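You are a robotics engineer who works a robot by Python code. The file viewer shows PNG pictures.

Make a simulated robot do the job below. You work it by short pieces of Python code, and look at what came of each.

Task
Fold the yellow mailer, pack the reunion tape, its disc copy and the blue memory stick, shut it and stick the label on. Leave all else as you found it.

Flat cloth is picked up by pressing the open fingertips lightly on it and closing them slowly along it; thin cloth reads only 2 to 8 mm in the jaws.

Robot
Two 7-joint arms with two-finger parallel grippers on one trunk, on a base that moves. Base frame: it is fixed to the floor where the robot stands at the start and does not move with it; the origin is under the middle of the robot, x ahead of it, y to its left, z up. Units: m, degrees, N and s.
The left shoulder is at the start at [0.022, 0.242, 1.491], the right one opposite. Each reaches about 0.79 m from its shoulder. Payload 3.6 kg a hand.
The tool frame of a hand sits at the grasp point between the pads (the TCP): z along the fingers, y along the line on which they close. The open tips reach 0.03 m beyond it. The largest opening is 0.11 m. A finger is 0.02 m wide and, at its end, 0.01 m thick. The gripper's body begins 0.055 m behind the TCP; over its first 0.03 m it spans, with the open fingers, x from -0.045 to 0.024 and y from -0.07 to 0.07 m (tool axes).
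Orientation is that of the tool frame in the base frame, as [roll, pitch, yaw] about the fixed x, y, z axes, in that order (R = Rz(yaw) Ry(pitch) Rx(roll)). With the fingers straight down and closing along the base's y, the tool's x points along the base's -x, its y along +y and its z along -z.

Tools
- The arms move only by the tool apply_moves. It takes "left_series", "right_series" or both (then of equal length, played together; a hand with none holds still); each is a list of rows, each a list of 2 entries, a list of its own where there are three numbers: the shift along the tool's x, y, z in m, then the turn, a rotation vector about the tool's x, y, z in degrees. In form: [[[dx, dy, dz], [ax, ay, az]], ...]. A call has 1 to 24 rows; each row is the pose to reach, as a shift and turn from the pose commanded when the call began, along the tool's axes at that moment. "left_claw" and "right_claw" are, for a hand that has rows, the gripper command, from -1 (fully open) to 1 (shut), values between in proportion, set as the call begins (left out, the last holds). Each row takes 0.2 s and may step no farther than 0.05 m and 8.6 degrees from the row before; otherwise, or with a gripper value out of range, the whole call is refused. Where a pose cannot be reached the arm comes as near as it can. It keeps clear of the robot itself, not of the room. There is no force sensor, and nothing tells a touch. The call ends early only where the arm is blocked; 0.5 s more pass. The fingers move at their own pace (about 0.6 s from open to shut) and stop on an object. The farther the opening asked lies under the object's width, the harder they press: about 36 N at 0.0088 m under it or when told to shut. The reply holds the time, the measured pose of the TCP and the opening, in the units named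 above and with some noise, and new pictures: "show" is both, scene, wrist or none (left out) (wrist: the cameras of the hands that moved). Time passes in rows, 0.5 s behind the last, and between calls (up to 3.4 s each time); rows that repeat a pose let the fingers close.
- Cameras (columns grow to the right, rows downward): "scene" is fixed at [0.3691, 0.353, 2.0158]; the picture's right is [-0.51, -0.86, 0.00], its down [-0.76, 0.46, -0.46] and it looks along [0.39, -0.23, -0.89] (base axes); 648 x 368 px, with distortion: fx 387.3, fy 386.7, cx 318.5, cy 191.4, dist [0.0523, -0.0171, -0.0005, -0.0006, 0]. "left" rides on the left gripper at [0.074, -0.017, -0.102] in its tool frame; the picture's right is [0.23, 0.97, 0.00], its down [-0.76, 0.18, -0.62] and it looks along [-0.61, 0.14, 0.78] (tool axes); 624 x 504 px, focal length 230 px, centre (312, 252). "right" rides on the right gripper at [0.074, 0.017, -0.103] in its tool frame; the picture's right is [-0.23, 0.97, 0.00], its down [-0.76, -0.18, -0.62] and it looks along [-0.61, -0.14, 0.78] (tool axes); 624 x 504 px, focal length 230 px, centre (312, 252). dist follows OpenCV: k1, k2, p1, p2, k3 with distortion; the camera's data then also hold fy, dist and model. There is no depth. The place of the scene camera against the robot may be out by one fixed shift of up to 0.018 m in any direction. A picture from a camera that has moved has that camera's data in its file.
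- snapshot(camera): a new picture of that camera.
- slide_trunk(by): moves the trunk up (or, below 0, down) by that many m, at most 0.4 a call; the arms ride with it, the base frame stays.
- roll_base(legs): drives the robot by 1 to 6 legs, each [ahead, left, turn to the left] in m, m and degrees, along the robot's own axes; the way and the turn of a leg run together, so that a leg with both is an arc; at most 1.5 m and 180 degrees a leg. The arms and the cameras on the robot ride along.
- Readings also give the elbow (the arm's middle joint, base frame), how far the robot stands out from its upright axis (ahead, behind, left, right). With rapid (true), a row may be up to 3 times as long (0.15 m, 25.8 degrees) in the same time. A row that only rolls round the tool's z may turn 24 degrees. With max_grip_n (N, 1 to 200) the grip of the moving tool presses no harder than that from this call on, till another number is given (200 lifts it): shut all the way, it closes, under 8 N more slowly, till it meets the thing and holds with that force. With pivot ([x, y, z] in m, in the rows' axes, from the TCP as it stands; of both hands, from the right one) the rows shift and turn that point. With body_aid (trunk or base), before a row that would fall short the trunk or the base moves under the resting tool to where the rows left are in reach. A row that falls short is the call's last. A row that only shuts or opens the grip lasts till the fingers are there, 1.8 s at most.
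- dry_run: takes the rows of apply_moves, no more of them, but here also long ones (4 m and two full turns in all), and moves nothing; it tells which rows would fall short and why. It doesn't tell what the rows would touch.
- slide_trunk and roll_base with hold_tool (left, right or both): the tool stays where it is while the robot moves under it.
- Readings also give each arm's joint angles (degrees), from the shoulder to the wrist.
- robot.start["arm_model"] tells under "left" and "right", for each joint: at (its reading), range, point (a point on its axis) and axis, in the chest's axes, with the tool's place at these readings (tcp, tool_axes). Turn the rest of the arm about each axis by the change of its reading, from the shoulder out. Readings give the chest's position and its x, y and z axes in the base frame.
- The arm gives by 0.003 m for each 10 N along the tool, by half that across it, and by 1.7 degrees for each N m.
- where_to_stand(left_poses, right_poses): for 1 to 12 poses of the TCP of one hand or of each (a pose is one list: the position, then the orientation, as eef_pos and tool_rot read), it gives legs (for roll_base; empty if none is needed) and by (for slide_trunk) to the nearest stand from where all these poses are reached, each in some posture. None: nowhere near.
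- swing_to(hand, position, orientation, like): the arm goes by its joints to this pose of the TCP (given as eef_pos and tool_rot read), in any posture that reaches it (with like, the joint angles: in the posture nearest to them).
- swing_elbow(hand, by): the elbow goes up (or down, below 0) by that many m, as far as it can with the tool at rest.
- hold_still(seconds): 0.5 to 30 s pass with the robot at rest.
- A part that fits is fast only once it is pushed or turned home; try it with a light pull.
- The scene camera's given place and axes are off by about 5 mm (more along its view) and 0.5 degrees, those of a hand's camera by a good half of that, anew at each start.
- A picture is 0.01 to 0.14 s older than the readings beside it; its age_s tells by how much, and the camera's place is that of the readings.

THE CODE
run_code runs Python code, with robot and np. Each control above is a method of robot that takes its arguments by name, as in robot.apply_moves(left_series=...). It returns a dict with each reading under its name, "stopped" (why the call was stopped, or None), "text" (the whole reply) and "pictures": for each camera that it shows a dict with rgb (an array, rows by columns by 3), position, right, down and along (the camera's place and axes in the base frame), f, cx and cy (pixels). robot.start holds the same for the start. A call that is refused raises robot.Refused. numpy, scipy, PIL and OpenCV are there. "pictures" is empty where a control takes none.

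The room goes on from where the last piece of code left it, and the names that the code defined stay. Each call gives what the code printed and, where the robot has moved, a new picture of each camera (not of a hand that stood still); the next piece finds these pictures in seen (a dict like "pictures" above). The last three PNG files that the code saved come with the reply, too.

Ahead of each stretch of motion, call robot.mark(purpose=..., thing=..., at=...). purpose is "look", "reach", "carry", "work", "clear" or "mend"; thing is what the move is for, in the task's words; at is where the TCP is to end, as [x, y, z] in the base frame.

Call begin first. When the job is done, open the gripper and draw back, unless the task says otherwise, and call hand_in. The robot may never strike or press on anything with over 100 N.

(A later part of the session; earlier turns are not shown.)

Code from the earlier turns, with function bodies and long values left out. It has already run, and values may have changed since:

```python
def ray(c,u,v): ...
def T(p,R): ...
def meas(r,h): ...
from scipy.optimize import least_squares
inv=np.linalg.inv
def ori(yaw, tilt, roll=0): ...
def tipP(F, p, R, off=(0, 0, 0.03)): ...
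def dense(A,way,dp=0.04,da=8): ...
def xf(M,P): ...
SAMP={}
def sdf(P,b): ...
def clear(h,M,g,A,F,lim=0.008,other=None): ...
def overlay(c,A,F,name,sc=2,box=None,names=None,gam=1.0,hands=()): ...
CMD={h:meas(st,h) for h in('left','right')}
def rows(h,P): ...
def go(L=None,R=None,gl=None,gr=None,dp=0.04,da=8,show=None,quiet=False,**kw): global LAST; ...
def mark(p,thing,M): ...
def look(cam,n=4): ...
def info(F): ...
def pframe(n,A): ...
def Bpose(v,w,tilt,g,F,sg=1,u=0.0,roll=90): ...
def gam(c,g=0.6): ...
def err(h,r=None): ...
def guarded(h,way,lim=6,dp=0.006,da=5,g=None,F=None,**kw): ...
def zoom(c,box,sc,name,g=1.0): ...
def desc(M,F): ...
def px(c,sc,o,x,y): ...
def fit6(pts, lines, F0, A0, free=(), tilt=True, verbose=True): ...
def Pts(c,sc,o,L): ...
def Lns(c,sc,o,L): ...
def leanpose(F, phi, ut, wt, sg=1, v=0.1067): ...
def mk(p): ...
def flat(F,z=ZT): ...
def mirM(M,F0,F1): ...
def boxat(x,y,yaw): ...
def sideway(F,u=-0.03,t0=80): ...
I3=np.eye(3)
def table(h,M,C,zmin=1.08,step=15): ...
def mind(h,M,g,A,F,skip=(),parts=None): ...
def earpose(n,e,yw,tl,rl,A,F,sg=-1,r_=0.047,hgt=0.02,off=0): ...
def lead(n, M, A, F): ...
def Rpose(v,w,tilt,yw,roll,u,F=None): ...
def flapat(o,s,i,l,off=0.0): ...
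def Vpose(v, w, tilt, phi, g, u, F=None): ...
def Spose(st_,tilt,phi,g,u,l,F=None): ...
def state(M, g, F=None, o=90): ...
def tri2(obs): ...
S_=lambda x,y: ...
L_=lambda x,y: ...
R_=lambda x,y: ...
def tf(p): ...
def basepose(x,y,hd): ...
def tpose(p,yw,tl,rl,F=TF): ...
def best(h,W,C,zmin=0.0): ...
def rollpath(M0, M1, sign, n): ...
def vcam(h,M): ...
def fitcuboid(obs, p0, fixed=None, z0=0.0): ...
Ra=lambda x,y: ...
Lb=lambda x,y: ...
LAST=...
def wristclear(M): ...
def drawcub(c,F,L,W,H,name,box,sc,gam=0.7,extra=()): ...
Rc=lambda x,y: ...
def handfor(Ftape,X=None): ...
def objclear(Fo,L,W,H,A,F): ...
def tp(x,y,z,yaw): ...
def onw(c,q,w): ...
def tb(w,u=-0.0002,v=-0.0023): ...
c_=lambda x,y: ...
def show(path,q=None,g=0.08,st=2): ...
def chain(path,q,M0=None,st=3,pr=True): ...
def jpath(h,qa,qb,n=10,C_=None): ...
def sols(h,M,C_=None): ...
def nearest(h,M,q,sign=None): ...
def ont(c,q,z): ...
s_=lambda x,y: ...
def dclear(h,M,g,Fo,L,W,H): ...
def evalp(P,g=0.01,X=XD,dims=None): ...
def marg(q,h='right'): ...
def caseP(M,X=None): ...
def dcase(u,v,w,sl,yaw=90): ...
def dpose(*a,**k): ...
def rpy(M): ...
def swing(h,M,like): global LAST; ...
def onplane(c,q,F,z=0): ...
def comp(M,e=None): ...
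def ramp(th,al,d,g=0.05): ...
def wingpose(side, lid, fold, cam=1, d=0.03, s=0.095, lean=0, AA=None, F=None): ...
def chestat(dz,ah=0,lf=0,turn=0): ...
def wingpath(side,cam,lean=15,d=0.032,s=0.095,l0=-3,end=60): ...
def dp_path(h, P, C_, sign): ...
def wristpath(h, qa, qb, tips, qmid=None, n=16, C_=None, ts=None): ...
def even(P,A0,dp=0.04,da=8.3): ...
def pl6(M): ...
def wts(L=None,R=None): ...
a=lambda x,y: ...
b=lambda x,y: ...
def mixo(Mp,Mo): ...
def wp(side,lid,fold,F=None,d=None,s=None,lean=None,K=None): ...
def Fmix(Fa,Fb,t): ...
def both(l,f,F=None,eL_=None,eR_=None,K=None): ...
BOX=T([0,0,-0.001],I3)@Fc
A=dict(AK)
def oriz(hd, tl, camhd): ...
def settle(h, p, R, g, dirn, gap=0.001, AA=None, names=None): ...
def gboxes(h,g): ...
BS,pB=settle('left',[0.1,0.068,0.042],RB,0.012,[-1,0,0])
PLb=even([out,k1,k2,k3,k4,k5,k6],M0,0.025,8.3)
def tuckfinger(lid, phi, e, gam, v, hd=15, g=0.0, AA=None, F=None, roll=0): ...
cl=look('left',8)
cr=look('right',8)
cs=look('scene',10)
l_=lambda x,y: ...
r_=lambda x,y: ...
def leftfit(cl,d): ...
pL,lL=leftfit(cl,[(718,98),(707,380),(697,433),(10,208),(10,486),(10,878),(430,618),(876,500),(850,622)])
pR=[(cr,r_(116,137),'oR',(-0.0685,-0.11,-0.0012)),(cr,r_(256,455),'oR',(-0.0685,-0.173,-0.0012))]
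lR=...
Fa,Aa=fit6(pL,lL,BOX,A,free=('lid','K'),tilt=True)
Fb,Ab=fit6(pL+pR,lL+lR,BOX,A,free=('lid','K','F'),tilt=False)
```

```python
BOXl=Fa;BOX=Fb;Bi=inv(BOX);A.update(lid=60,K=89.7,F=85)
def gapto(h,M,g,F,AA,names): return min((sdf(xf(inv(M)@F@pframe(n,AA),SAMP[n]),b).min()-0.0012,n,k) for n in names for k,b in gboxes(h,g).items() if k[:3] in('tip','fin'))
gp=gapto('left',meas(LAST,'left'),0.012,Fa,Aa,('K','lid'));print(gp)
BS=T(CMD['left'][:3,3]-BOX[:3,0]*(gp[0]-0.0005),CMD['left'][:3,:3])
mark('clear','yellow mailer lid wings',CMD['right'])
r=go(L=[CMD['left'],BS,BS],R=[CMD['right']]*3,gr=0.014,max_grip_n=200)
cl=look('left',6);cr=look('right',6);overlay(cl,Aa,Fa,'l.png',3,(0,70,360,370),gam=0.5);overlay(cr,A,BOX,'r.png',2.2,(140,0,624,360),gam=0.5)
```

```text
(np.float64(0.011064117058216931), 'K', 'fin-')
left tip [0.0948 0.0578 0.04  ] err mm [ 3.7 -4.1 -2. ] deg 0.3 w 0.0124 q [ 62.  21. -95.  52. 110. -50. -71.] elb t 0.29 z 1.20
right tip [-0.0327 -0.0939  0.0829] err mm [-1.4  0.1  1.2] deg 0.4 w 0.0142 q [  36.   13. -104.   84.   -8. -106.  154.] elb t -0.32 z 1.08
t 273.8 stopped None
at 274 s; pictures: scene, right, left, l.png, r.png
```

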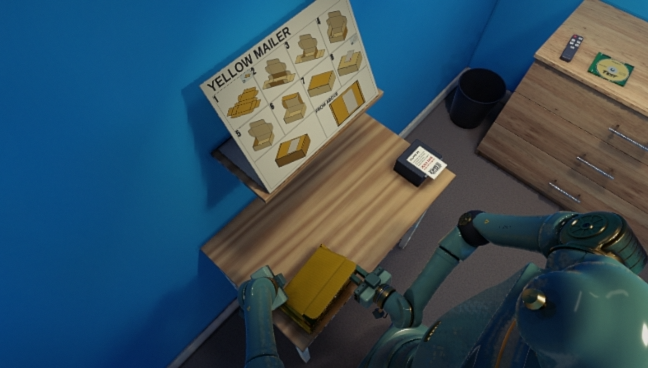

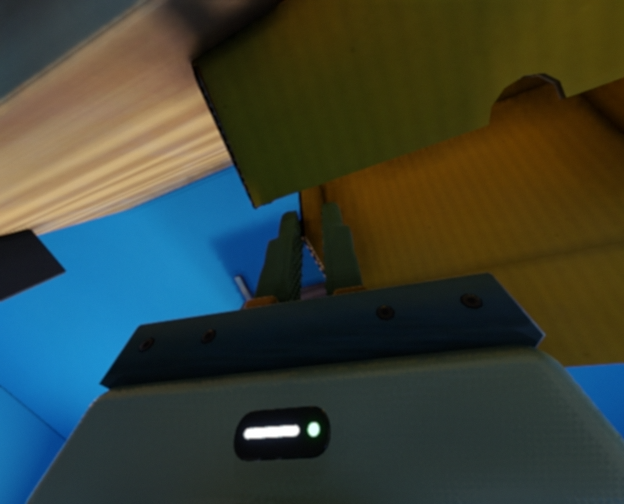

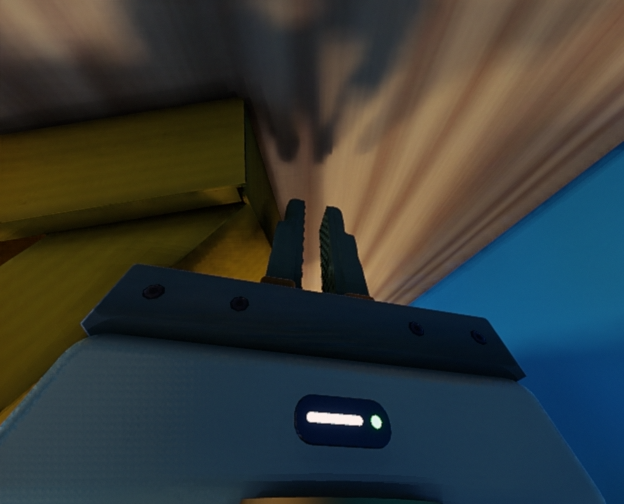

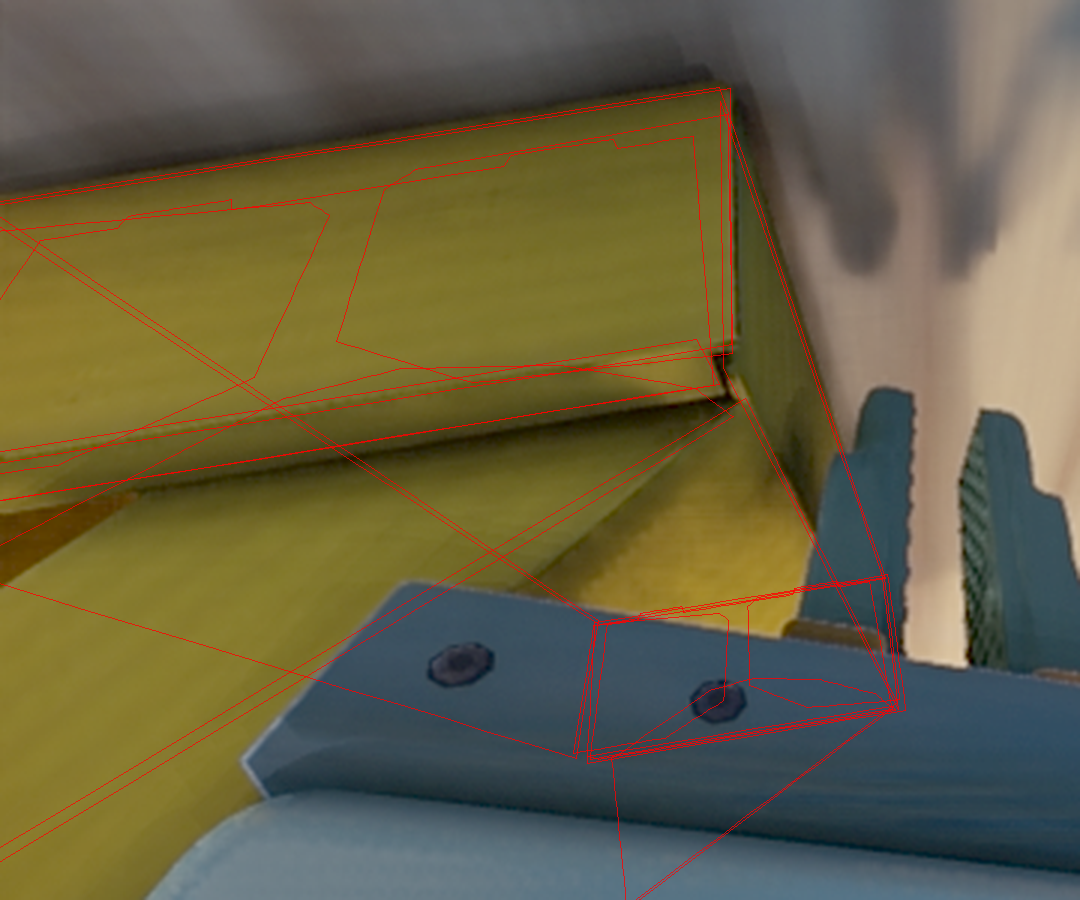

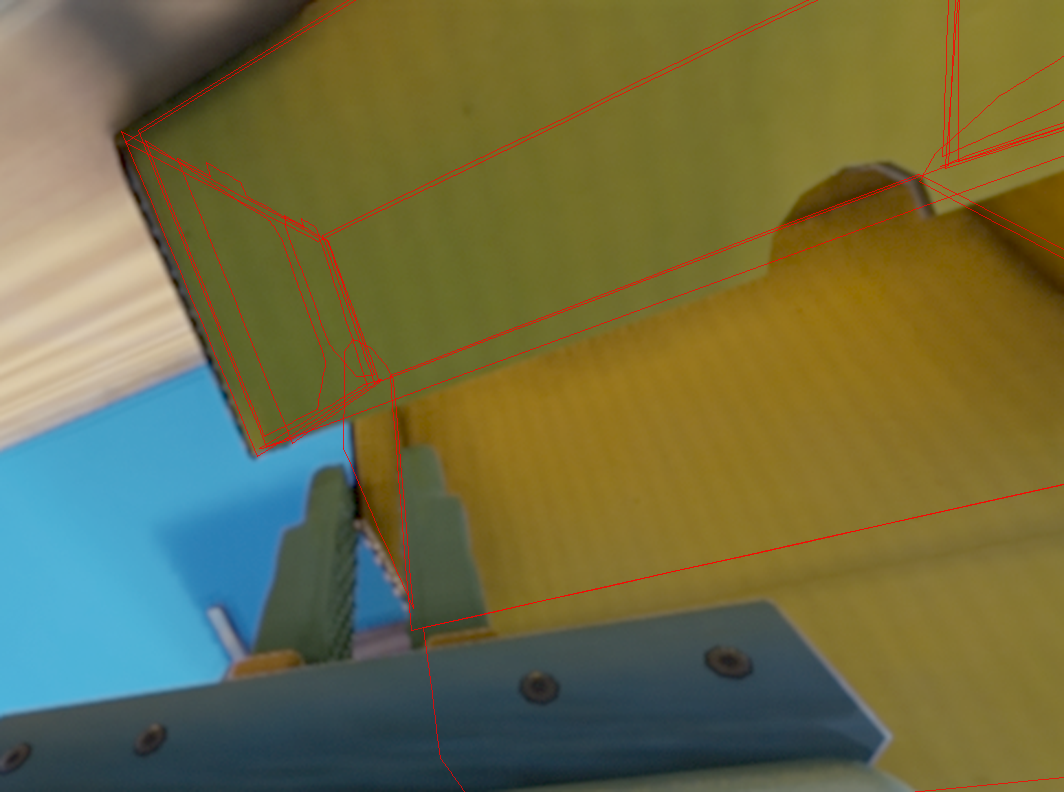

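```python
cl=look('left',8);l_=lambda x,y:px(cl,3,(0,70),x,y);r_=lambda x,y:px(cr,2.2,(140,0),x,y)
def solve1(obs,F,A0,n):
    def f(x):
        AA=dict(A0);AA[n]=x[0];o=[]
        for c,q,pn,P0,P1 in obs:
            G=F@pframe(pn,AA);a=xf(G,P0)[0]-c['position'];b=xf(G,P1)[0]-c['position'];nn=np.cross(a,b);nn/=np.linalg.norm(nn);o.append(nn@ray(c,*q)*c['f'])
        return o
    s=least_squares(f,[A0.get(n,0)]);return round(s.x[0],1),s.fun.round(1)
print(solve1([(cl,l_(525,585),'lid',(0.14,0.099,-0.0012),(0.25,0.099,-0.0012))],Fa,Aa,'lid'))
print(solve1([(cl,l_(135,495),'wL',(0.19,0.152,0),(0.235,0.152,0)),(cl,l_(5,585),'wL',(0.19,0.152,0),(0.235,0.152,0))],Fa,Aa,'lid'))
print(solve1([(cr,r_(1050,533),'lid',(0.262,-0.09,0.001),(0.262,0.09,0.001)),(cr,r_(800,572),'lid',(0.262,-0.09,0.001),(0.262,0.09,0.001))],BOX,A,'lid'))
for l in (56,54,52,50,48):
    AA=dict(Aa);AA['lid']=l;print(l,clear('left',meas(LAST,'left'),0.012,AA,Fa,lim=0.008))
zoom(cl,(0,70,360,430),2.8,'l.png',0.5)
```

```text
(np.float64(51.7), array([0.]))
(np.float64(57.5), array([ 1.3, -1.1]))
(np.float64(50.2), array([ 2. , -1.8]))
56 ['K/fin- 3', 'lid/fin- 3', 'lid/body 6', 'wL/body 7']
54 ['K/fin- 3', 'lid/fin- 3', 'lid/body 4', 'wL/body 4']
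52 ['K/fin- 3', 'lid/body 2', 'wL/body 2']
50 ['K/fin- 3', 'lid/body -0', 'wL/body -0']
48 ['K/fin- 3', 'lid/body -2', 'wL/body -2']
at 274 s; pictures: l.png
```

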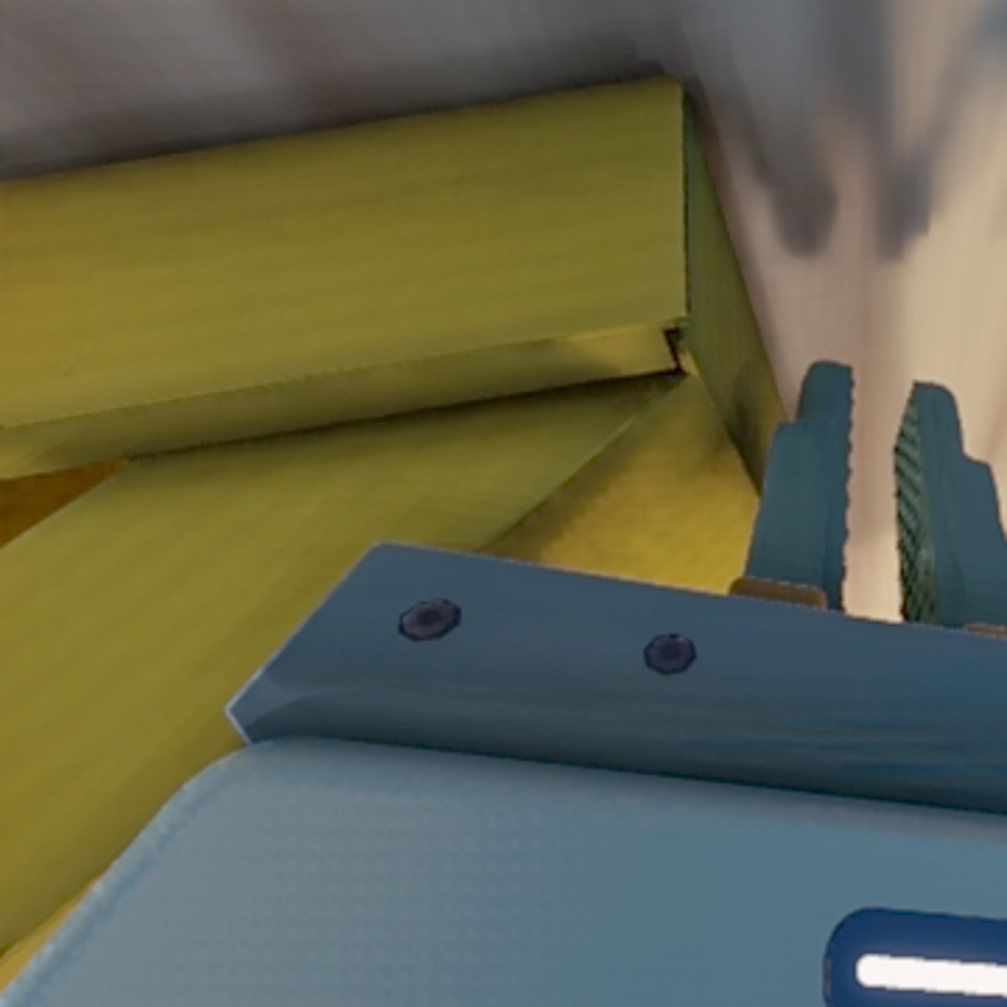

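```python
A['lid']=51
T0,A0_=tuckfinger(51,0,0.046,48,0.015)
M1=CMD['right'];r1=M1@T([0,0,-0.026],I3);r2=tipP(BOX,[-0.064,-0.125,0.11],ori(3,66,0));r3=tipP(BOX,[-0.072,-0.125,0.185],ori(10,48,0));r4=tipP(BOX,[-0.066,-0.06,0.205],ori(15,42,0));r5=T(T0[:3,3]+[0,0,0.012],T0[:3,:3])
PRr=even([r2,r3,r4,r5],r1,0.03,8)
for M in [r1]+PRr: print(desc(M,BOX)[:46],clear('right',M,0.014,A,BOX,lim=0.012,other=('left',BS,0.012)))
print(robot.dry_run(right_series=rows('right',[r1]+PRr+[T0]))['text'])
```

```text
tip [-0.056 -0.092  0.089] tilt 74 head -4 xax ['wR/tip- 8']
tip [-0.06  -0.109  0.1  ] tilt 70 head -0 xax []
tip [-0.064 -0.125  0.111] tilt 66 head 3 xaxi []
tip [-0.067 -0.125  0.137] tilt 60 head 5 xaxi []
tip [-0.069 -0.125  0.162] tilt 53 head 8 xaxi ['tuck/tip+ 12']
tip [-0.072 -0.121  0.186] tilt 48 head 10 xax []
tip [-0.069 -0.094  0.194] tilt 45 head 12 xax ['tuck/tip+ 6']
tip [-0.067 -0.067  0.203] tilt 43 head 14 xax []
tip [-0.065 -0.039  0.202] tilt 42 head 15 xax []
tip [-0.064 -0.011  0.198] tilt 42 head 15 xax ['tuck/tip+ 9']
tip [-0.062  0.017  0.195] tilt 42 head 15 xax ['tuck/tip+ 6']
every row is in reach
at 274 s; pictures: scene
```

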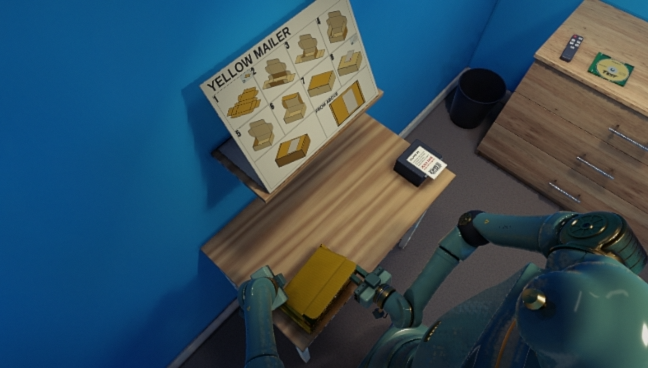

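```python
for hd in (0,6):
    TK=[(51,0,48),(55,10,46),(59,25,43),(60,45,40),(60,60,38),(60,75,35),(61,90,32),(65,104,30),(71,99,30)]
    RPt=[tuckfinger(l,p,0.046,gm,0.015,hd=hd)[0] for l,p,gm in TK]
    r3=tipP(BOX,[-0.074,-0.128,0.198],ori(4,46,0));r4=tipP(BOX,[-0.066,-0.06,0.213],ori(hd,42,0));r5=T(RPt[0][:3,3]+[0,0,0.014],RPt[0][:3,:3])
    print(hd,robot.dry_run(right_series=rows('right',[r1,r2,r3,r4,r5]+RPt))['text']);chain([r1,r2,r3,r4,r5]+RPt,LAST['right_joint angles'],st=6)
```

```text
0 every row is in reach
23 worst 0.0
   [ 0.042 -0.253  0.091] [  34.   14. -104.   88.   -9. -110.  155.]
   [ 0.029 -0.289  0.178] [  48.   30.  -97.  125.   27. -112.  129.]
   [ 0.031 -0.171  0.204] [  47.    5.  -85.  110.   50. -131.  132.]
   [ 0.014 -0.147  0.116] [  45.   -0. -104.   93.   29. -116.  140.]
   [ 0.027 -0.146  0.073] [  43.   -4. -112.   79.   18. -108.  147.]
6 every row is in reach
23 worst 0.0
   [ 0.042 -0.253  0.091] [  34.   14. -104.   88.   -9. -110.  155.]
   [ 0.029 -0.289  0.178] [  48.   30.  -97.  125.   27. -112.  129.]
   [ 0.032 -0.171  0.204] [  50.    8.  -88.  112.   49. -123.  127.]
   [ 0.014 -0.146  0.116] [  46.    3. -105.   97.   26. -110.  135.]
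   [ 0.026 -0.146  0.073] [  45.   -1. -113.   83.   13. -102.  142.]
at 274 s; pictures: scene
```

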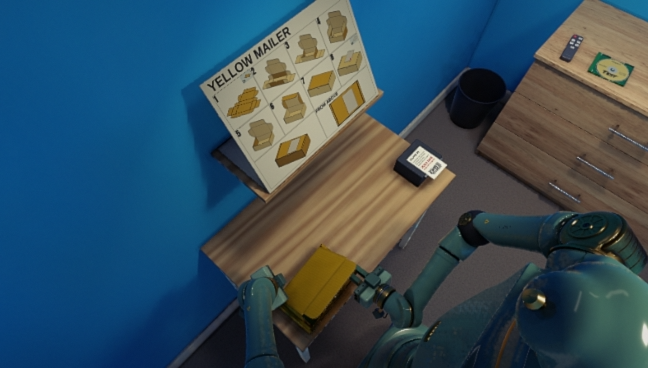

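```python
HD=0;GT=0.014;VP=0.018
T0=tuckfinger(51,0,0.046,48,VP,hd=HD,g=GT)[0]
r3=tipP(BOX,[-0.074,-0.128,0.198],ori(4,46,0));r4=tipP(BOX,[-0.066,-0.06,0.213],ori(0,42,0));r5=T(T0[:3,3]+[0,0,0.014],T0[:3,:3])
PRr=even([r1,r2,r3,r4,r5],CMD['right'],0.03,8)
mark('reach','yellow mailer tuck flap',T0)
r=go(R=PRr)
cl=look('left',6);cr=look('right',6);cs=look('scene',8)
overlay(cr,A,BOX,'r.png',2,(40,0,600,400),gam=0.5);overlay(cs,A,BOX,'s.png',7,(260,230,390,350),gam=0.7);zoom(cl,(0,70,360,430),2,'l.png',0.5)
```

```text
left tip [0.0947 0.0579 0.04  ] err mm [ 3.6 -4.  -2. ] deg 0.3 w 0.0124 q [ 62.  21. -95.  51. 110. -50. -71.] elb t 0.29 z 1.19
right tip [-0.0634  0.0179  0.1966] err mm [-0.6 -0.1  1. ] deg 0.5 w 0.0141 q [  45.   -0.  -85.  104.   48. -129.  130.] elb t -0.25 z 1.12
t 276.7 stopped None
at 277 s; pictures: scene, right, r.png, s.png, l.png
```

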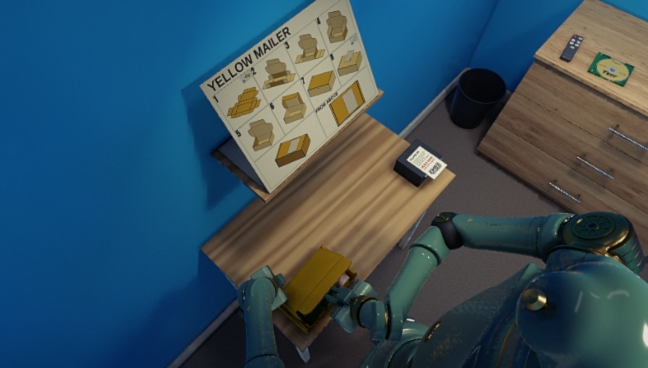

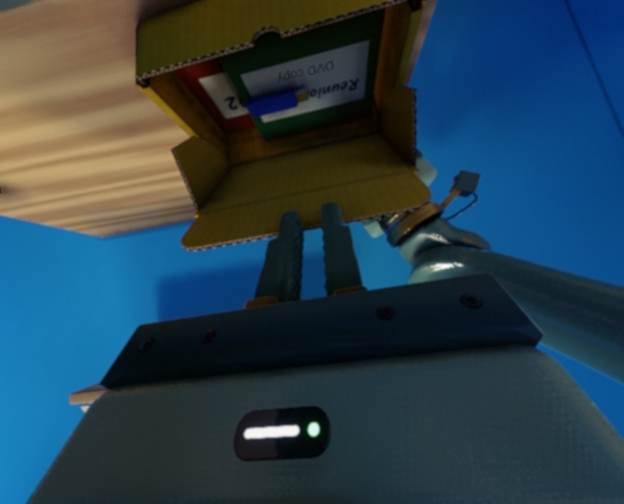

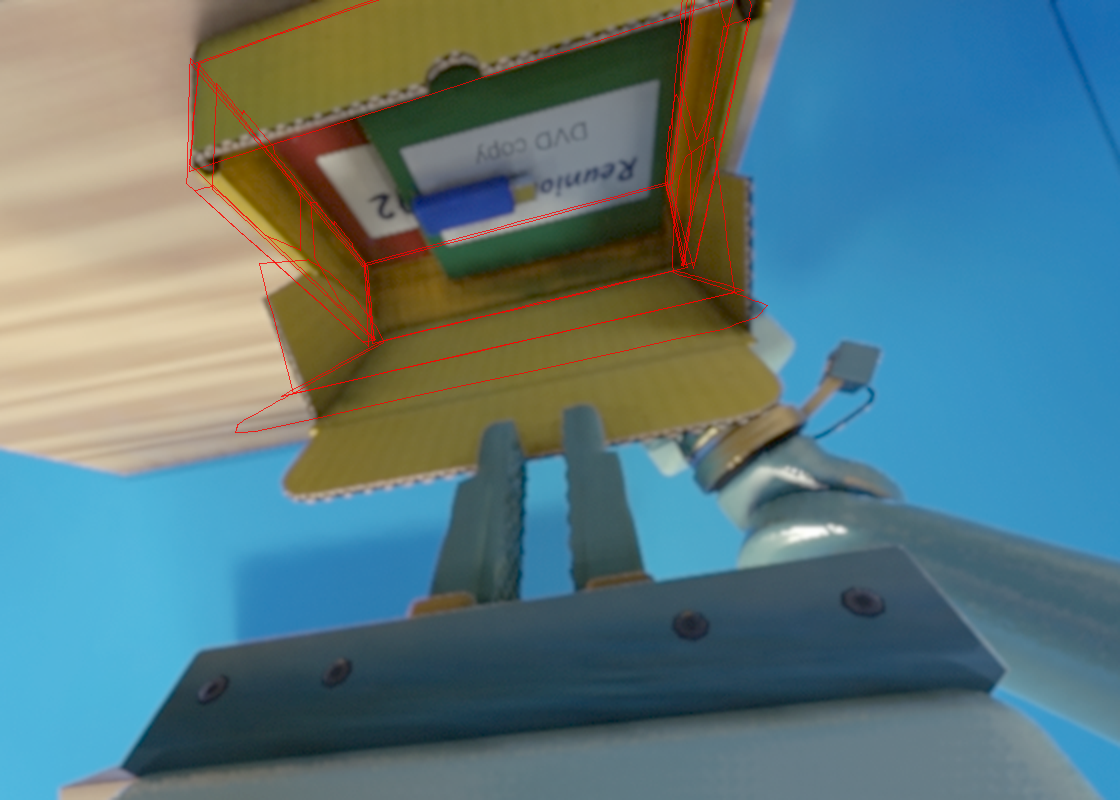

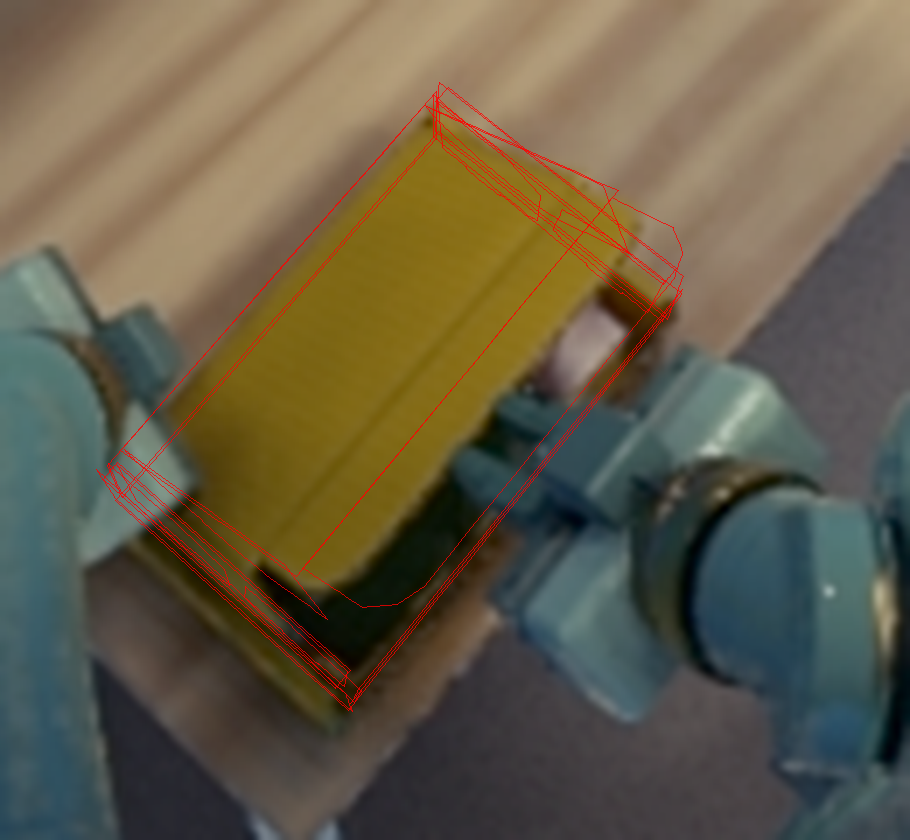

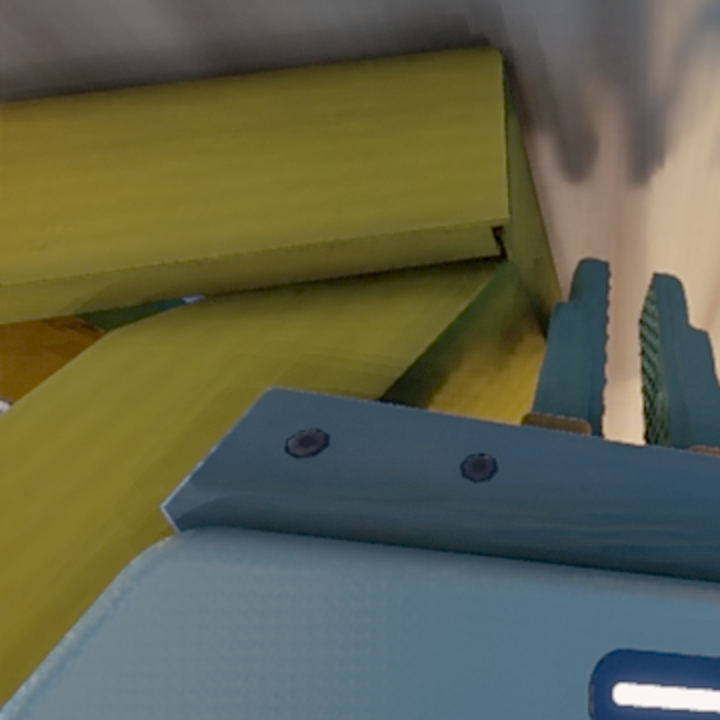

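```python
cr=look('right',8);cl=look('left',8);zoom(cr,(120,0,460,270),3.4,'r.png',0.5);zoom(cl,(0,70,320,370),3.2,'l.png',0.5)
```

```text
at 277 s; pictures: r.png, l.png
```

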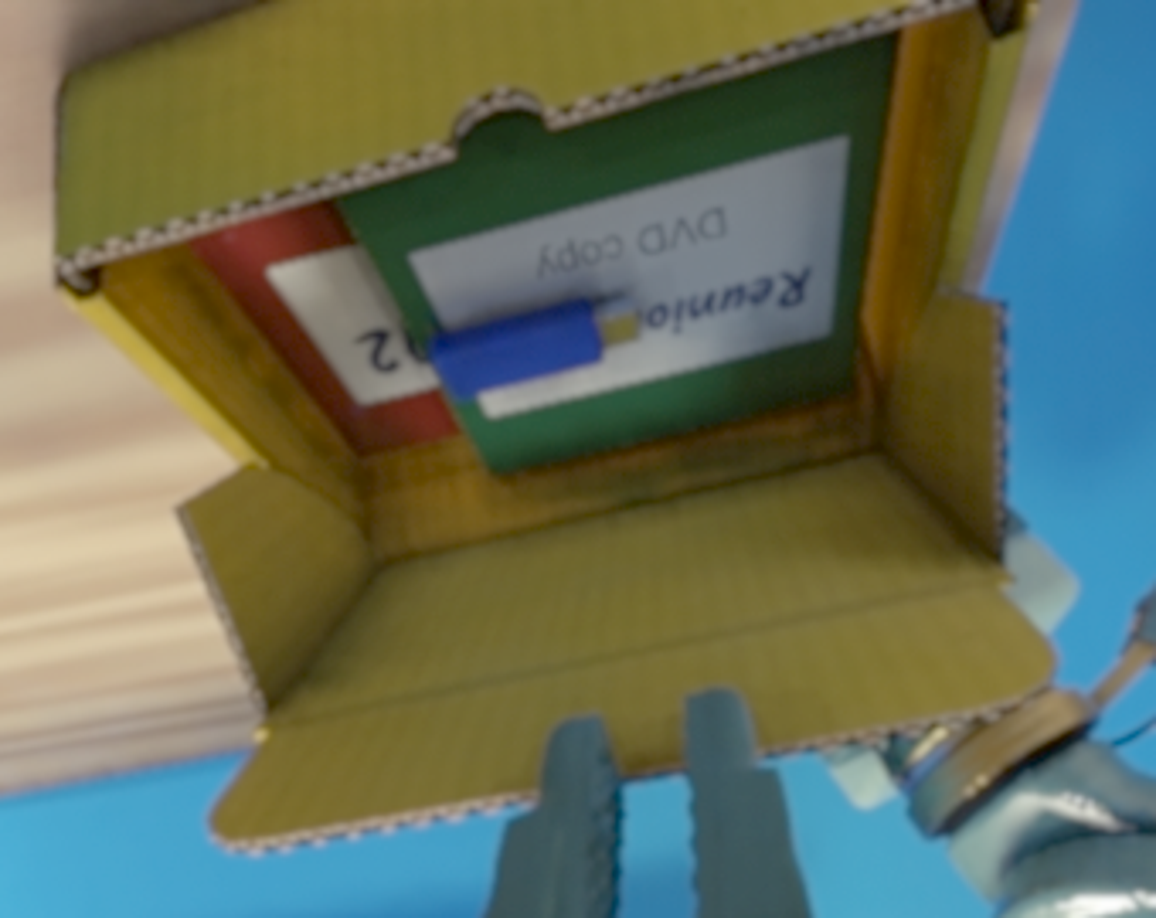

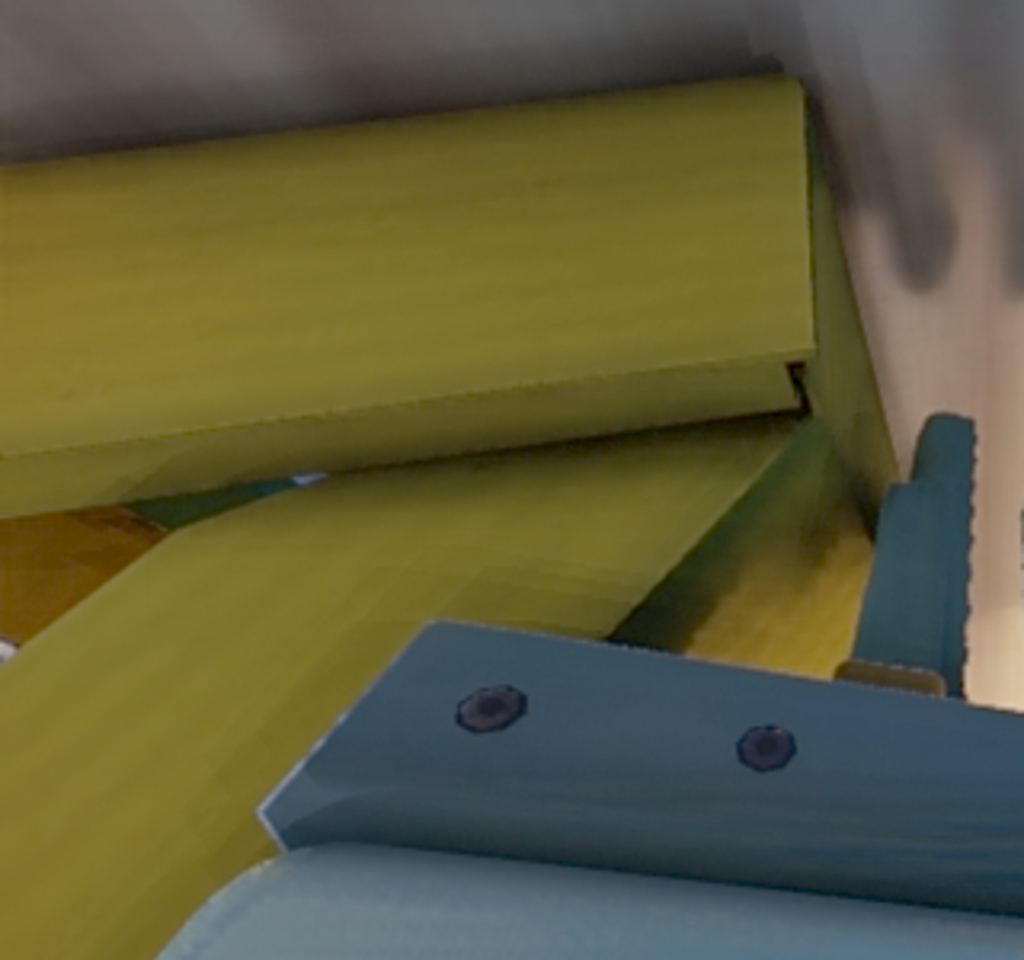

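```python
r_=lambda x,y:px(cr,3.4,(120,0),x,y)
pL,lL=leftfit(cl,[(800,75),(812,350),(800,408),(10,164),(10,455),(700,545),(607,637),(895,470),(870,535)])
pR=[(cr,r_(63,80),'oR',(-0.0685,-0.11,-0.0012)),(cr,r_(58,283),'oR',(-0.0685,-0.173,-0.0012)),(cr,r_(1030,22),'oL',(-0.0685,0.173,-0.0012)),(cr,r_(260,736),'lid',(0.2625,-0.098,0.0)),(cr,r_(1006,577),'lid',(0.2625,0.098,0.0)),
    (cr,r_(182,508),'wR',(0.235,-0.1515,0)),(cr,r_(1002,305),'wL',(0.235,0.1515,0)),(cr,r_(380,563),'lid',(0.1325,-0.096,0.0012)),(cr,r_(878,452),'lid',(0.1325,0.096,0.0012))]
lR=[(cr,r_(260,848),'tuck',(0.3168,-0.07,0),(0.3168,0.07,0)),(cr,r_(530,800),'tuck',(0.3168,-0.07,0),(0.3168,0.07,0)),(cr,r_(1000,712),'tuck',(0.3168,-0.07,0),(0.3168,0.07,0)),(cr,r_(130,250),'F',(-0.1285,-0.1,0),(-0.1285,0.1,0)),(cr,r_(900,20),'F',(-0.1285,-0.1,0),(-0.1285,0.1,0))]
Ai=dict(A);Ai.update(lid=41,tuck=0)
Fa,Aa=fit6(pL,lL,BOX,Ai,free=('lid','K'),tilt=True);info(Fa)
Fr,Ar=fit6(pR,lR,BOX,Ai,free=('lid','K','F','wL','wR','tuck'),tilt=True);info(Fr)
print(clear('left',meas(LAST,'left'),0.012,Aa,Fa,lim=0.008),clear('right',meas(LAST,'right'),0.014,Ar,Fr,lim=0.03))
print(desc(meas(LAST,'right'),Fr@pframe('tuck',Ar)))
overlay(cr,Ar,Fr,'r.png',3.4,(120,0,460,270),gam=0.5)
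```

```text
shift mm [ 1.4  5.4 -2.2] yaw/rx/ry [-1.63  1.81  0.18] {'lid': 44.9, 'K': 89.9} res [ 0.2 -0.2  0.3 -0.8 -0.4  0.8 -0.3  0.1  0.2 -0.1 -0.2 -0.1]
yaw 17.5 centre in table frame [ 0.0961 -0.1532  0.    ]
shift mm [ 2.8  3.8 -3.1] yaw/rx/ry [-1.99 -0.38 -0.48] {'lid': 36.3, 'K': 94.1, 'F': 84.0, 'wL': 84.7, 'wR': 87.1, 'tuck': -1.8} res [ 0.6 -0.2  0.4  1.9  0.5 -1.5 -1.  -0.9  0.7  0.4 -0.1 -0.3  0.2  1.1  0.2 -0.1 -2.2 -0.2 -0.7  0.3  0.3  1.1 -1. ]
yaw 17.1 centre in table frame [ 0.0976 -0.1548 -0.0009]
['K/fin- -1', 'lid/body -9', 'wL/body -9'] ['tuck/tip- -2']
tip [0.318 0.01  0.008] tilt 87 head 179 xaxis [-0.05 -0.03  1.  ]
at 277 s; pictures: r.png
```

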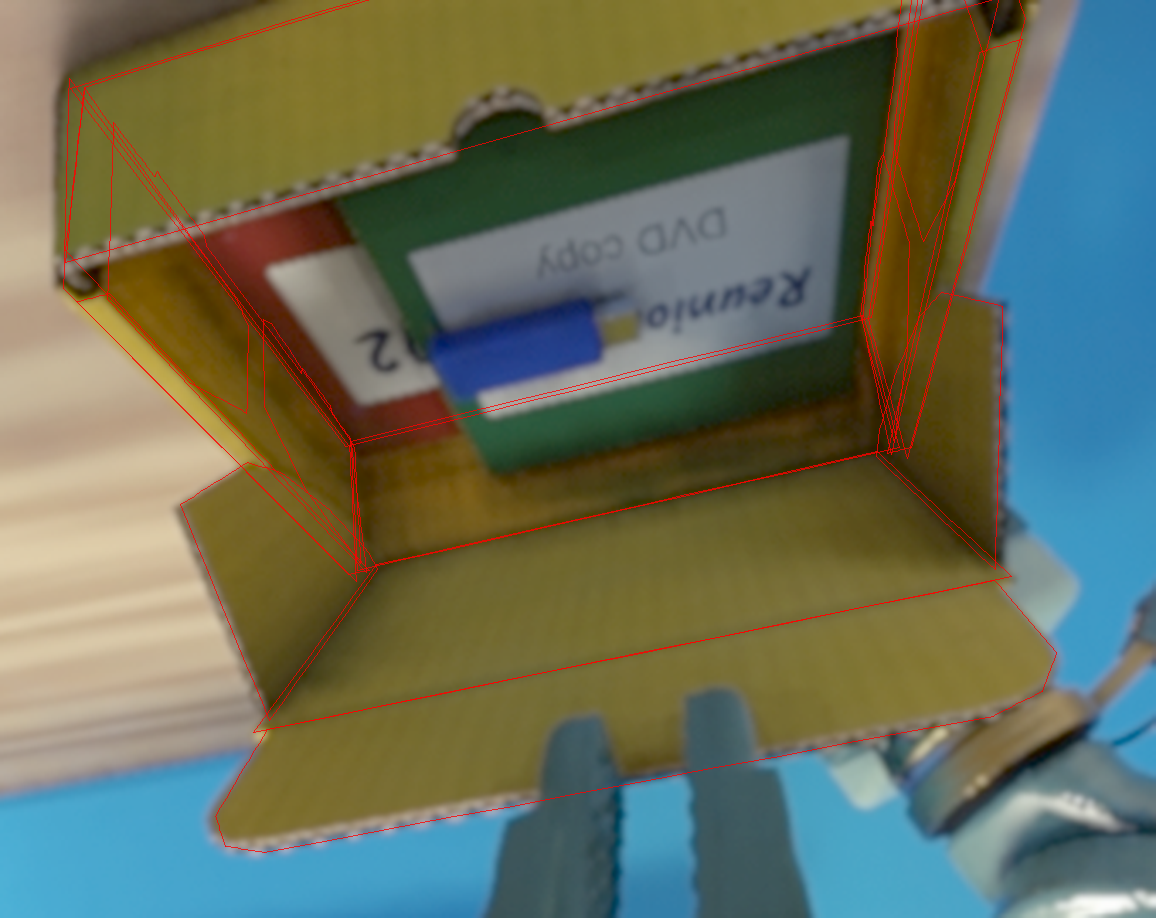

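```python
BOX=Fr;Bi=inv(BOX);A=dict(Ar);A.update(tuck=0);print(A)
LT=0.0548
def edgefinger(lid,phi,gam,a=0.007,v=0.033,up=0.0,K=None):
    AA=dict(A);AA.update(lid=lid,tuck=phi)
    if K is not None: AA['K']=K
    G=BOX@pframe('tuck',AA);R=BOX[:3,:3]@ori(0,90-gam,0);n=G[:3,2]
    P=xf(G,[0.262+LT,v,-0.0012])[0];p=P-R@np.array([0.01-a,0,0.03]);Aedge=p+R@np.array([-0.01,0,0.03])
    if (Aedge-P)@n>0: p=xf(G,[0.262+LT-(0.02-a),v,-0.0012])[0]-R@np.array([-0.01,0,0.03])
    return T(p-R[:,2]*up,R),AA
l0=A['lid']
b1=CMD['right']@T([0,0,-0.006],I3);b2=edgefinger(l0-1,0,62,a=0.009,v=0.025,up=0.014)[0];b3=edgefinger(l0-1,0,70,up=0.009)[0];b4=edgefinger(l0,0,70,up=0.001)[0];b5=edgefinger(l0+5,0,70)[0]
for M in dense(CMD['right'],[b1,b2,b3,b4],0.008,6): print(desc(M,BOX)[:46],clear('right',M,GT,A,BOX,lim=0.02,other=('left',BS,0.012)))
TK=[(l0+10,2,70),(l0+17,6,70),(l0+20,20,66),(l0+20,40,62),(l0+20,60,62),(l0+20,80,66),(l0+21,95,70),(l0+25,104,70),(l0+30,99,70)]
RPt=[edgefinger(*k)[0] for k in TK]
for k,M in zip(TK,RPt): print(np.round(k),desc(M,BOX)[:46],clear('right',M,GT,edgefinger(*k)[1],BOX,lim=0.006,other=('left',BS,0.012)))
print(robot.dry_run(right_series=rows('right',[b1,b2,b3,b4,b5]+RPt))['text']);chain([b1,b2,b3,b4,b5]+RPt,LAST['right_joint angles'],st=4)
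```

```text
{'F': np.float64(83.98103546029996), 'eFR': 91, 'eFL': 91, 'K': np.float64(94.09992252401577), 'lid': np.float64(36.33965981951076), 'eKL': 91, 'eKR': 91, 'oL': 88, 'sL': 90, 'iL': 92, 'oR': 88, 'sR': 90, 'iR': 92, 'wL': np.float64(84.73362063239612), 'wR': np.float64(87.08418791049476), 'tuck': 0}
tip [-0.068  0.01   0.204] tilt 42 head 2 xaxi ['tuck/tip- 3']
tip [-0.067  0.014  0.207] tilt 38 head 2 xaxi ['tuck/tip- 5']
tip [-0.065  0.018  0.211] tilt 35 head 1 xaxi ['tuck/tip- 7']
tip [-0.063  0.021  0.215] tilt 31 head 1 xaxi ['tuck/tip- 9']
tip [-0.062  0.025  0.219] tilt 28 head -0 xax ['tuck/tip+ 12']
tip [-0.059  0.029  0.217] tilt 24 head -0 xax ['tuck/tip+ 9']
tip [-0.056  0.033  0.216] tilt 20 head -0 xax ['tuck/tip+ 7']
tip [-0.056  0.033  0.211] tilt 20 head -0 xax ['tuck/tip+ 3']
tip [-0.056  0.033  0.206] tilt 20 head -0 xax ['tuck/tip+ -2']
[46.  2. 70.] tip [-0.08   0.033  0.18 ] tilt 20 head -0 xax ['tuck/tip+ -3']
[53.  6. 70.] tip [-0.095  0.033  0.159] tilt 20 head -0 xax ['tuck/tip+ -3']
[56. 20. 66.] tip [-0.104  0.033  0.137] tilt 24 head 0 xaxi ['tuck/tip+ -2']
[56. 40. 62.] tip [-0.104  0.033  0.119] tilt 28 head -0 xax ['tuck/tip+ -2']
[56. 60. 62.] tip [-0.097  0.033  0.101] tilt 28 head -0 xax ['tuck/tip+ -2']
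[56. 80. 66.] tip [-0.088  0.033  0.091] tilt 24 head 0 xaxi ['tuck/tip+ -2']
[57. 95. 70.] tip [-0.08   0.033  0.083] tilt 20 head -0 xax ['tuck/tip+ -2']
[ 61. 104.  70.] tip [-0.075  0.033  0.072] tilt 20 head -0 xax ['tuck/tip+ -1']
[66. 99. 70.] tip [-0.079  0.033  0.062] tilt 20 head -0 xax ['F/tip+ 2', 'tuck/tip+ -1']
every row is in reach
17 worst 0.0
   [ 0.027 -0.143  0.202] [  45.   -0.  -85.  105.   48. -131.  131.]
   [ 0.037 -0.125  0.216] [  46.   -8.  -70.   95.   69. -139.  128.]
   [ 0.016 -0.121  0.179] [  43.   -7.  -72.   92.   66. -133.  125.]
   [-0.001 -0.122  0.099] [  41.   -5.  -87.   87.   47. -113.  125.]
   [ 0.018 -0.122  0.06 ] [  42.   -6.  -85.   75.   50. -101.  114.]
   [ 0.018 -0.122  0.06 ] [  42.   -6.  -85.   75.   50. -101.  114.]
at 277 s; pictures: scene
```

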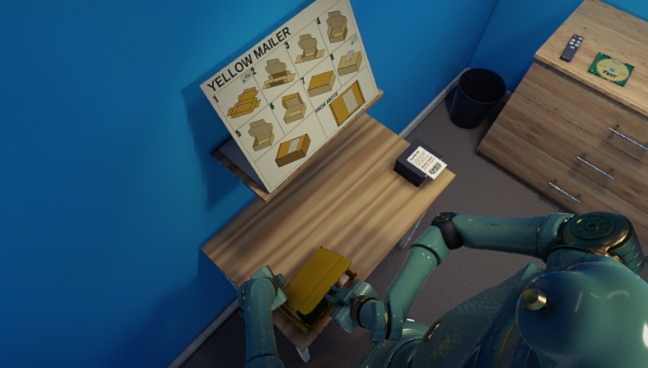

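```python
mark('mend','yellow mailer tuck flap',b4)
r=go(R=[b1,b2,b3],dp=0.012,da=7.5)
cr=look('right',8);cl=look('left',6);overlay(cr,A,BOX,'r.png',3,(100,0,480,300),gam=0.5);overlay(cl,Aa,Fa,'l.png',2.4,(0,70,320,370),gam=0.5)
```

```text
left tip [0.0904 0.0568 0.0428] err mm [ 3.8 -4.  -2. ] deg 0.3 w 0.0124 q [ 62.  21. -95.  52. 110. -50. -71.] elb t 0.29 z 1.19
right tip [-0.0545  0.0327  0.2181] err mm [ 1.8 -0.3  2.4] deg 0.4 w 0.0144 q [  46.  -10.  -67.   91.   72. -140.  126.] elb t -0.20 z 1.13
t 278.4 stopped None
at 278 s; pictures: scene, right, r.png, l.png
```

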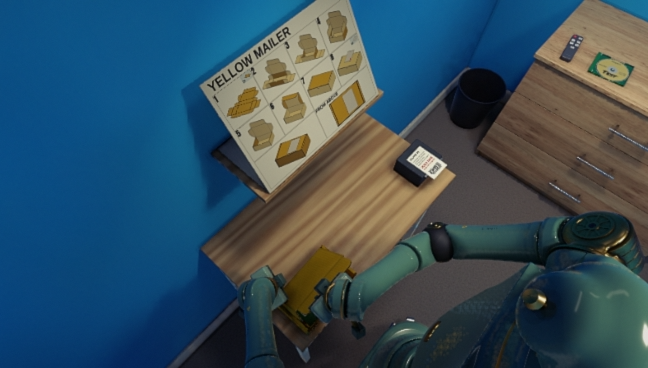

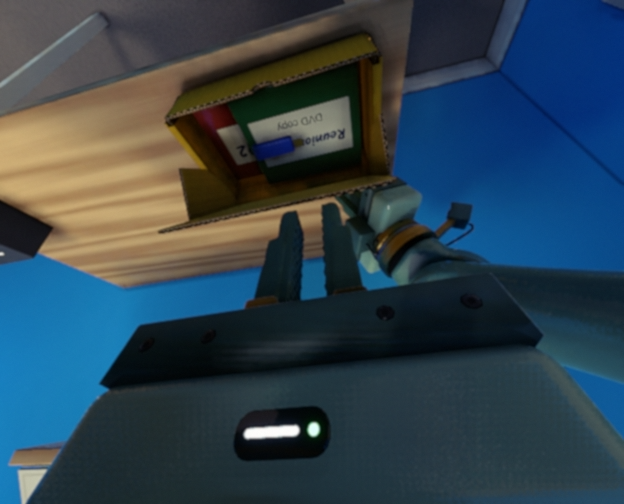

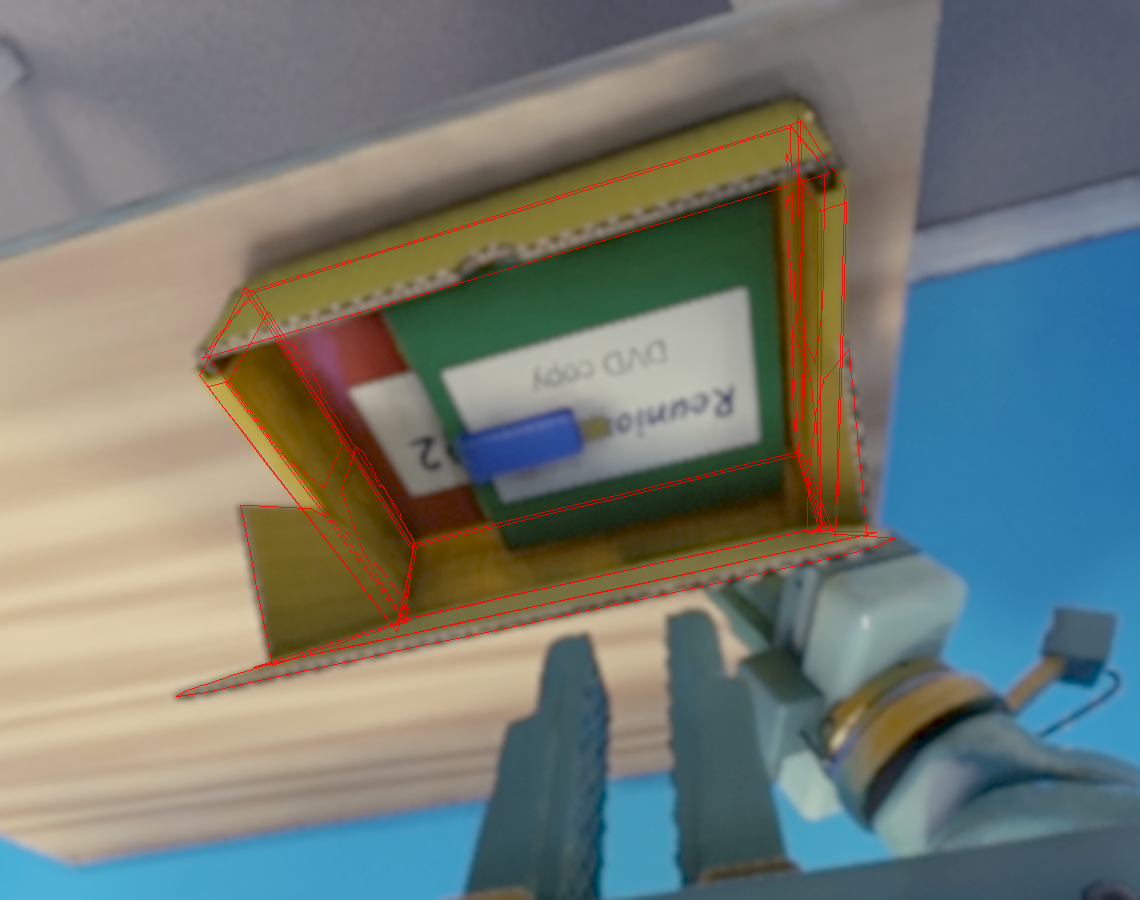

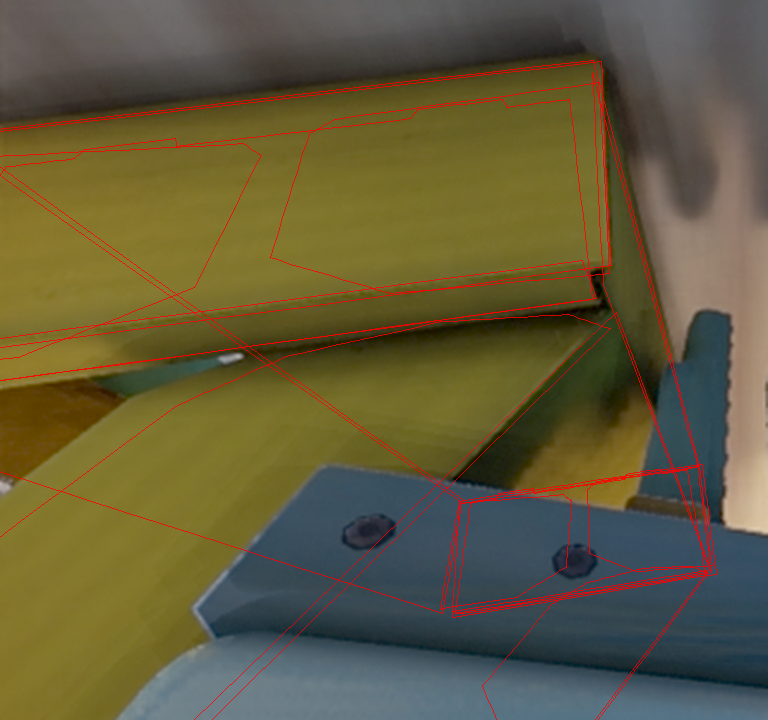

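```python
r_=lambda x,y:px(cr,3,(100,0),x,y)
pR2=[(cr,r_(245,288),'oR',(-0.0685,-0.11,-0.0012)),(cr,r_(803,98),'oL',(-0.0685,0.11,-0.0012)),(cr,r_(197,368),'oR',(-0.0685,-0.173,-0.0012)),(cr,r_(843,170),'oL',(-0.0685,0.173,-0.0012)),(cr,r_(241,507),'wR',(0.235,-0.1515,0)),(cr,r_(404,617),'lid',(0.1325,-0.096,0.0012)),(cr,r_(820,520),'lid',(0.1325,0.096,0.0012))]
lR2=[(cr,r_(240,680),'tuck',(0.3168,-0.07,0),(0.3168,0.07,0)),(cr,r_(520,619),'tuck',(0.3168,-0.07,0),(0.3168,0.07,0)),(cr,r_(840,553),'tuck',(0.3168,-0.07,0),(0.3168,0.07,0)),(cr,r_(300,325),'F',(-0.1285,-0.1,0),(-0.1285,0.1,0)),(cr,r_(780,176),'F',(-0.1285,-0.1,0),(-0.1285,0.1,0))]
Ai=dict(A);Ai.update(K=90,lid=40.4)
Fr,Ar=fit6(pR+pR2,lR+lR2,BOX,Ai,free=('lid','K','F','wL','wR','tuck'),tilt=True);info(Fr)
Fr,Ar=fit6(pR+pR2,lR+lR2,BOX,Ai,free=('lid','F','wL','wR','tuck'),tilt=True);info(Fr)
print('tip old',xf(Bi@BOX@pframe('tuck',A),[0.3168,0.033,0]),'new',xf(Bi@Fr@pframe('tuck',Ar),[0.3168,0.033,0]),'in tool',xf(inv(meas(LAST,'right'))@Fr@pframe('tuck',Ar),[0.3168,0.033,-0.0012]))
```

```text
shift mm [-1.8  0.9  1.6] yaw/rx/ry [ 0.84  0.64 -0.12] {'lid': 34.9, 'K': 95.1, 'F': 84.1, 'wL': 85.9, 'wR': 89.2, 'tuck': 0.6} res [ 0.4 -0.3 -0.7  2.   2.  -4.4 -2.9 -0.   1.5  1.8 -0.1 -0.4  0.1  0.6  0.4 -0.6 -0.4 -0.9 -0.7 -0.2 -0.3  2.4 -1.1  2.8  2.   2.2 -0.2 -0.7  4.2 -1.5 -4.8
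  1.5  0.7  1.2  0.1  1.3  0.4 -1.  -1.1  0.3 -0.8 -0.9]
yaw 17.9 centre in table frame [ 0.0958 -0.1538  0.0007]
shift mm [-3.   1.   2.2] yaw/rx/ry [0.87 0.69 0.06] {'lid': 41.9, 'F': 84.5, 'wL': 84.3, 'wR': 86.3, 'tuck': -2.1} res [-0.8 -1.  -1.7  1.8  2.7 -5.2 -1.9 -1.6  0.3  0.6 -0.2 -0.1  0.2  1.   2.2  1.6 -0.7  2.1 -1.5 -0.9 -0.2  1.2 -2.   2.4  2.2  1.2  0.4  0.9  5.7  0.8 -4.6
  4.5  2.   2.5  1.3  1.1  0.2 -1.9 -2.2 -0.9 -0.7 -0.7]
yaw 18.0 centre in table frame [ 0.0946 -0.1538  0.0013]
tip old [[-0.0594  0.033   0.2034]] new [[-0.0604  0.0307  0.2042]] in tool [[ 0.0091 -0.0019  0.0406]]
at 278 s; pictures: none, as the robot has not moved
```

```python
Fr,Ar=fit6(pR+pR2,lR+lR2,BOX,Ai,free=('lid','K','F','wL','wR','tuck'),tilt=True,verbose=False)
BOX=Fr;Bi=inv(BOX);A=dict(Ar);l0=A['lid'];print(180-A['K']-l0,'in tool',xf(inv(meas(LAST,'right'))@Fr@pframe('tuck',Ar),[0.3168,0.033,-0.0012]))
ER=np.array([0.0016,0,0.0015])
P_=[edgefinger(l0,0,70,up=0.003)[0],edgefinger(l0+4,0,70)[0],edgefinger(l0+8,1,70)[0],edgefinger(l0+12,3,70)[0],edgefinger(l0+16,6,70)[0]]
mark('work','yellow mailer tuck flap',edgefinger(l0+26,104,70)[0])
r=go(R=[comp(M) for M in P_],dp=0.008)
AA=edgefinger(l0+16,6,70)[1]
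cr=look('right',8);cl=look('left',6);overlay(cr,AA,BOX,'r.png',3,(100,0,500,300),gam=0.5);zoom(cl,(0,70,320,370),3.2,'l.png',0.5)
```

```text
49.99377998463466 in tool [[ 0.0107 -0.0018  0.0386]]
left tip [0.0931 0.0552 0.0403] err mm [ 3.8 -3.9 -2.1] deg 0.3 w 0.0124 q [ 62.  21. -95.  52. 110. -50. -71.] elb t 0.29 z 1.19
right tip [-0.0958  0.031   0.1614] err mm [-0.6 -2.   0.4] deg 0.5 w 0.0142 q [  39.   -6.  -74.   95.   63. -132.  125.] elb t -0.22 z 1.11
t 280.8 stopped None
at 281 s; pictures: scene, right, r.png, l.png
```

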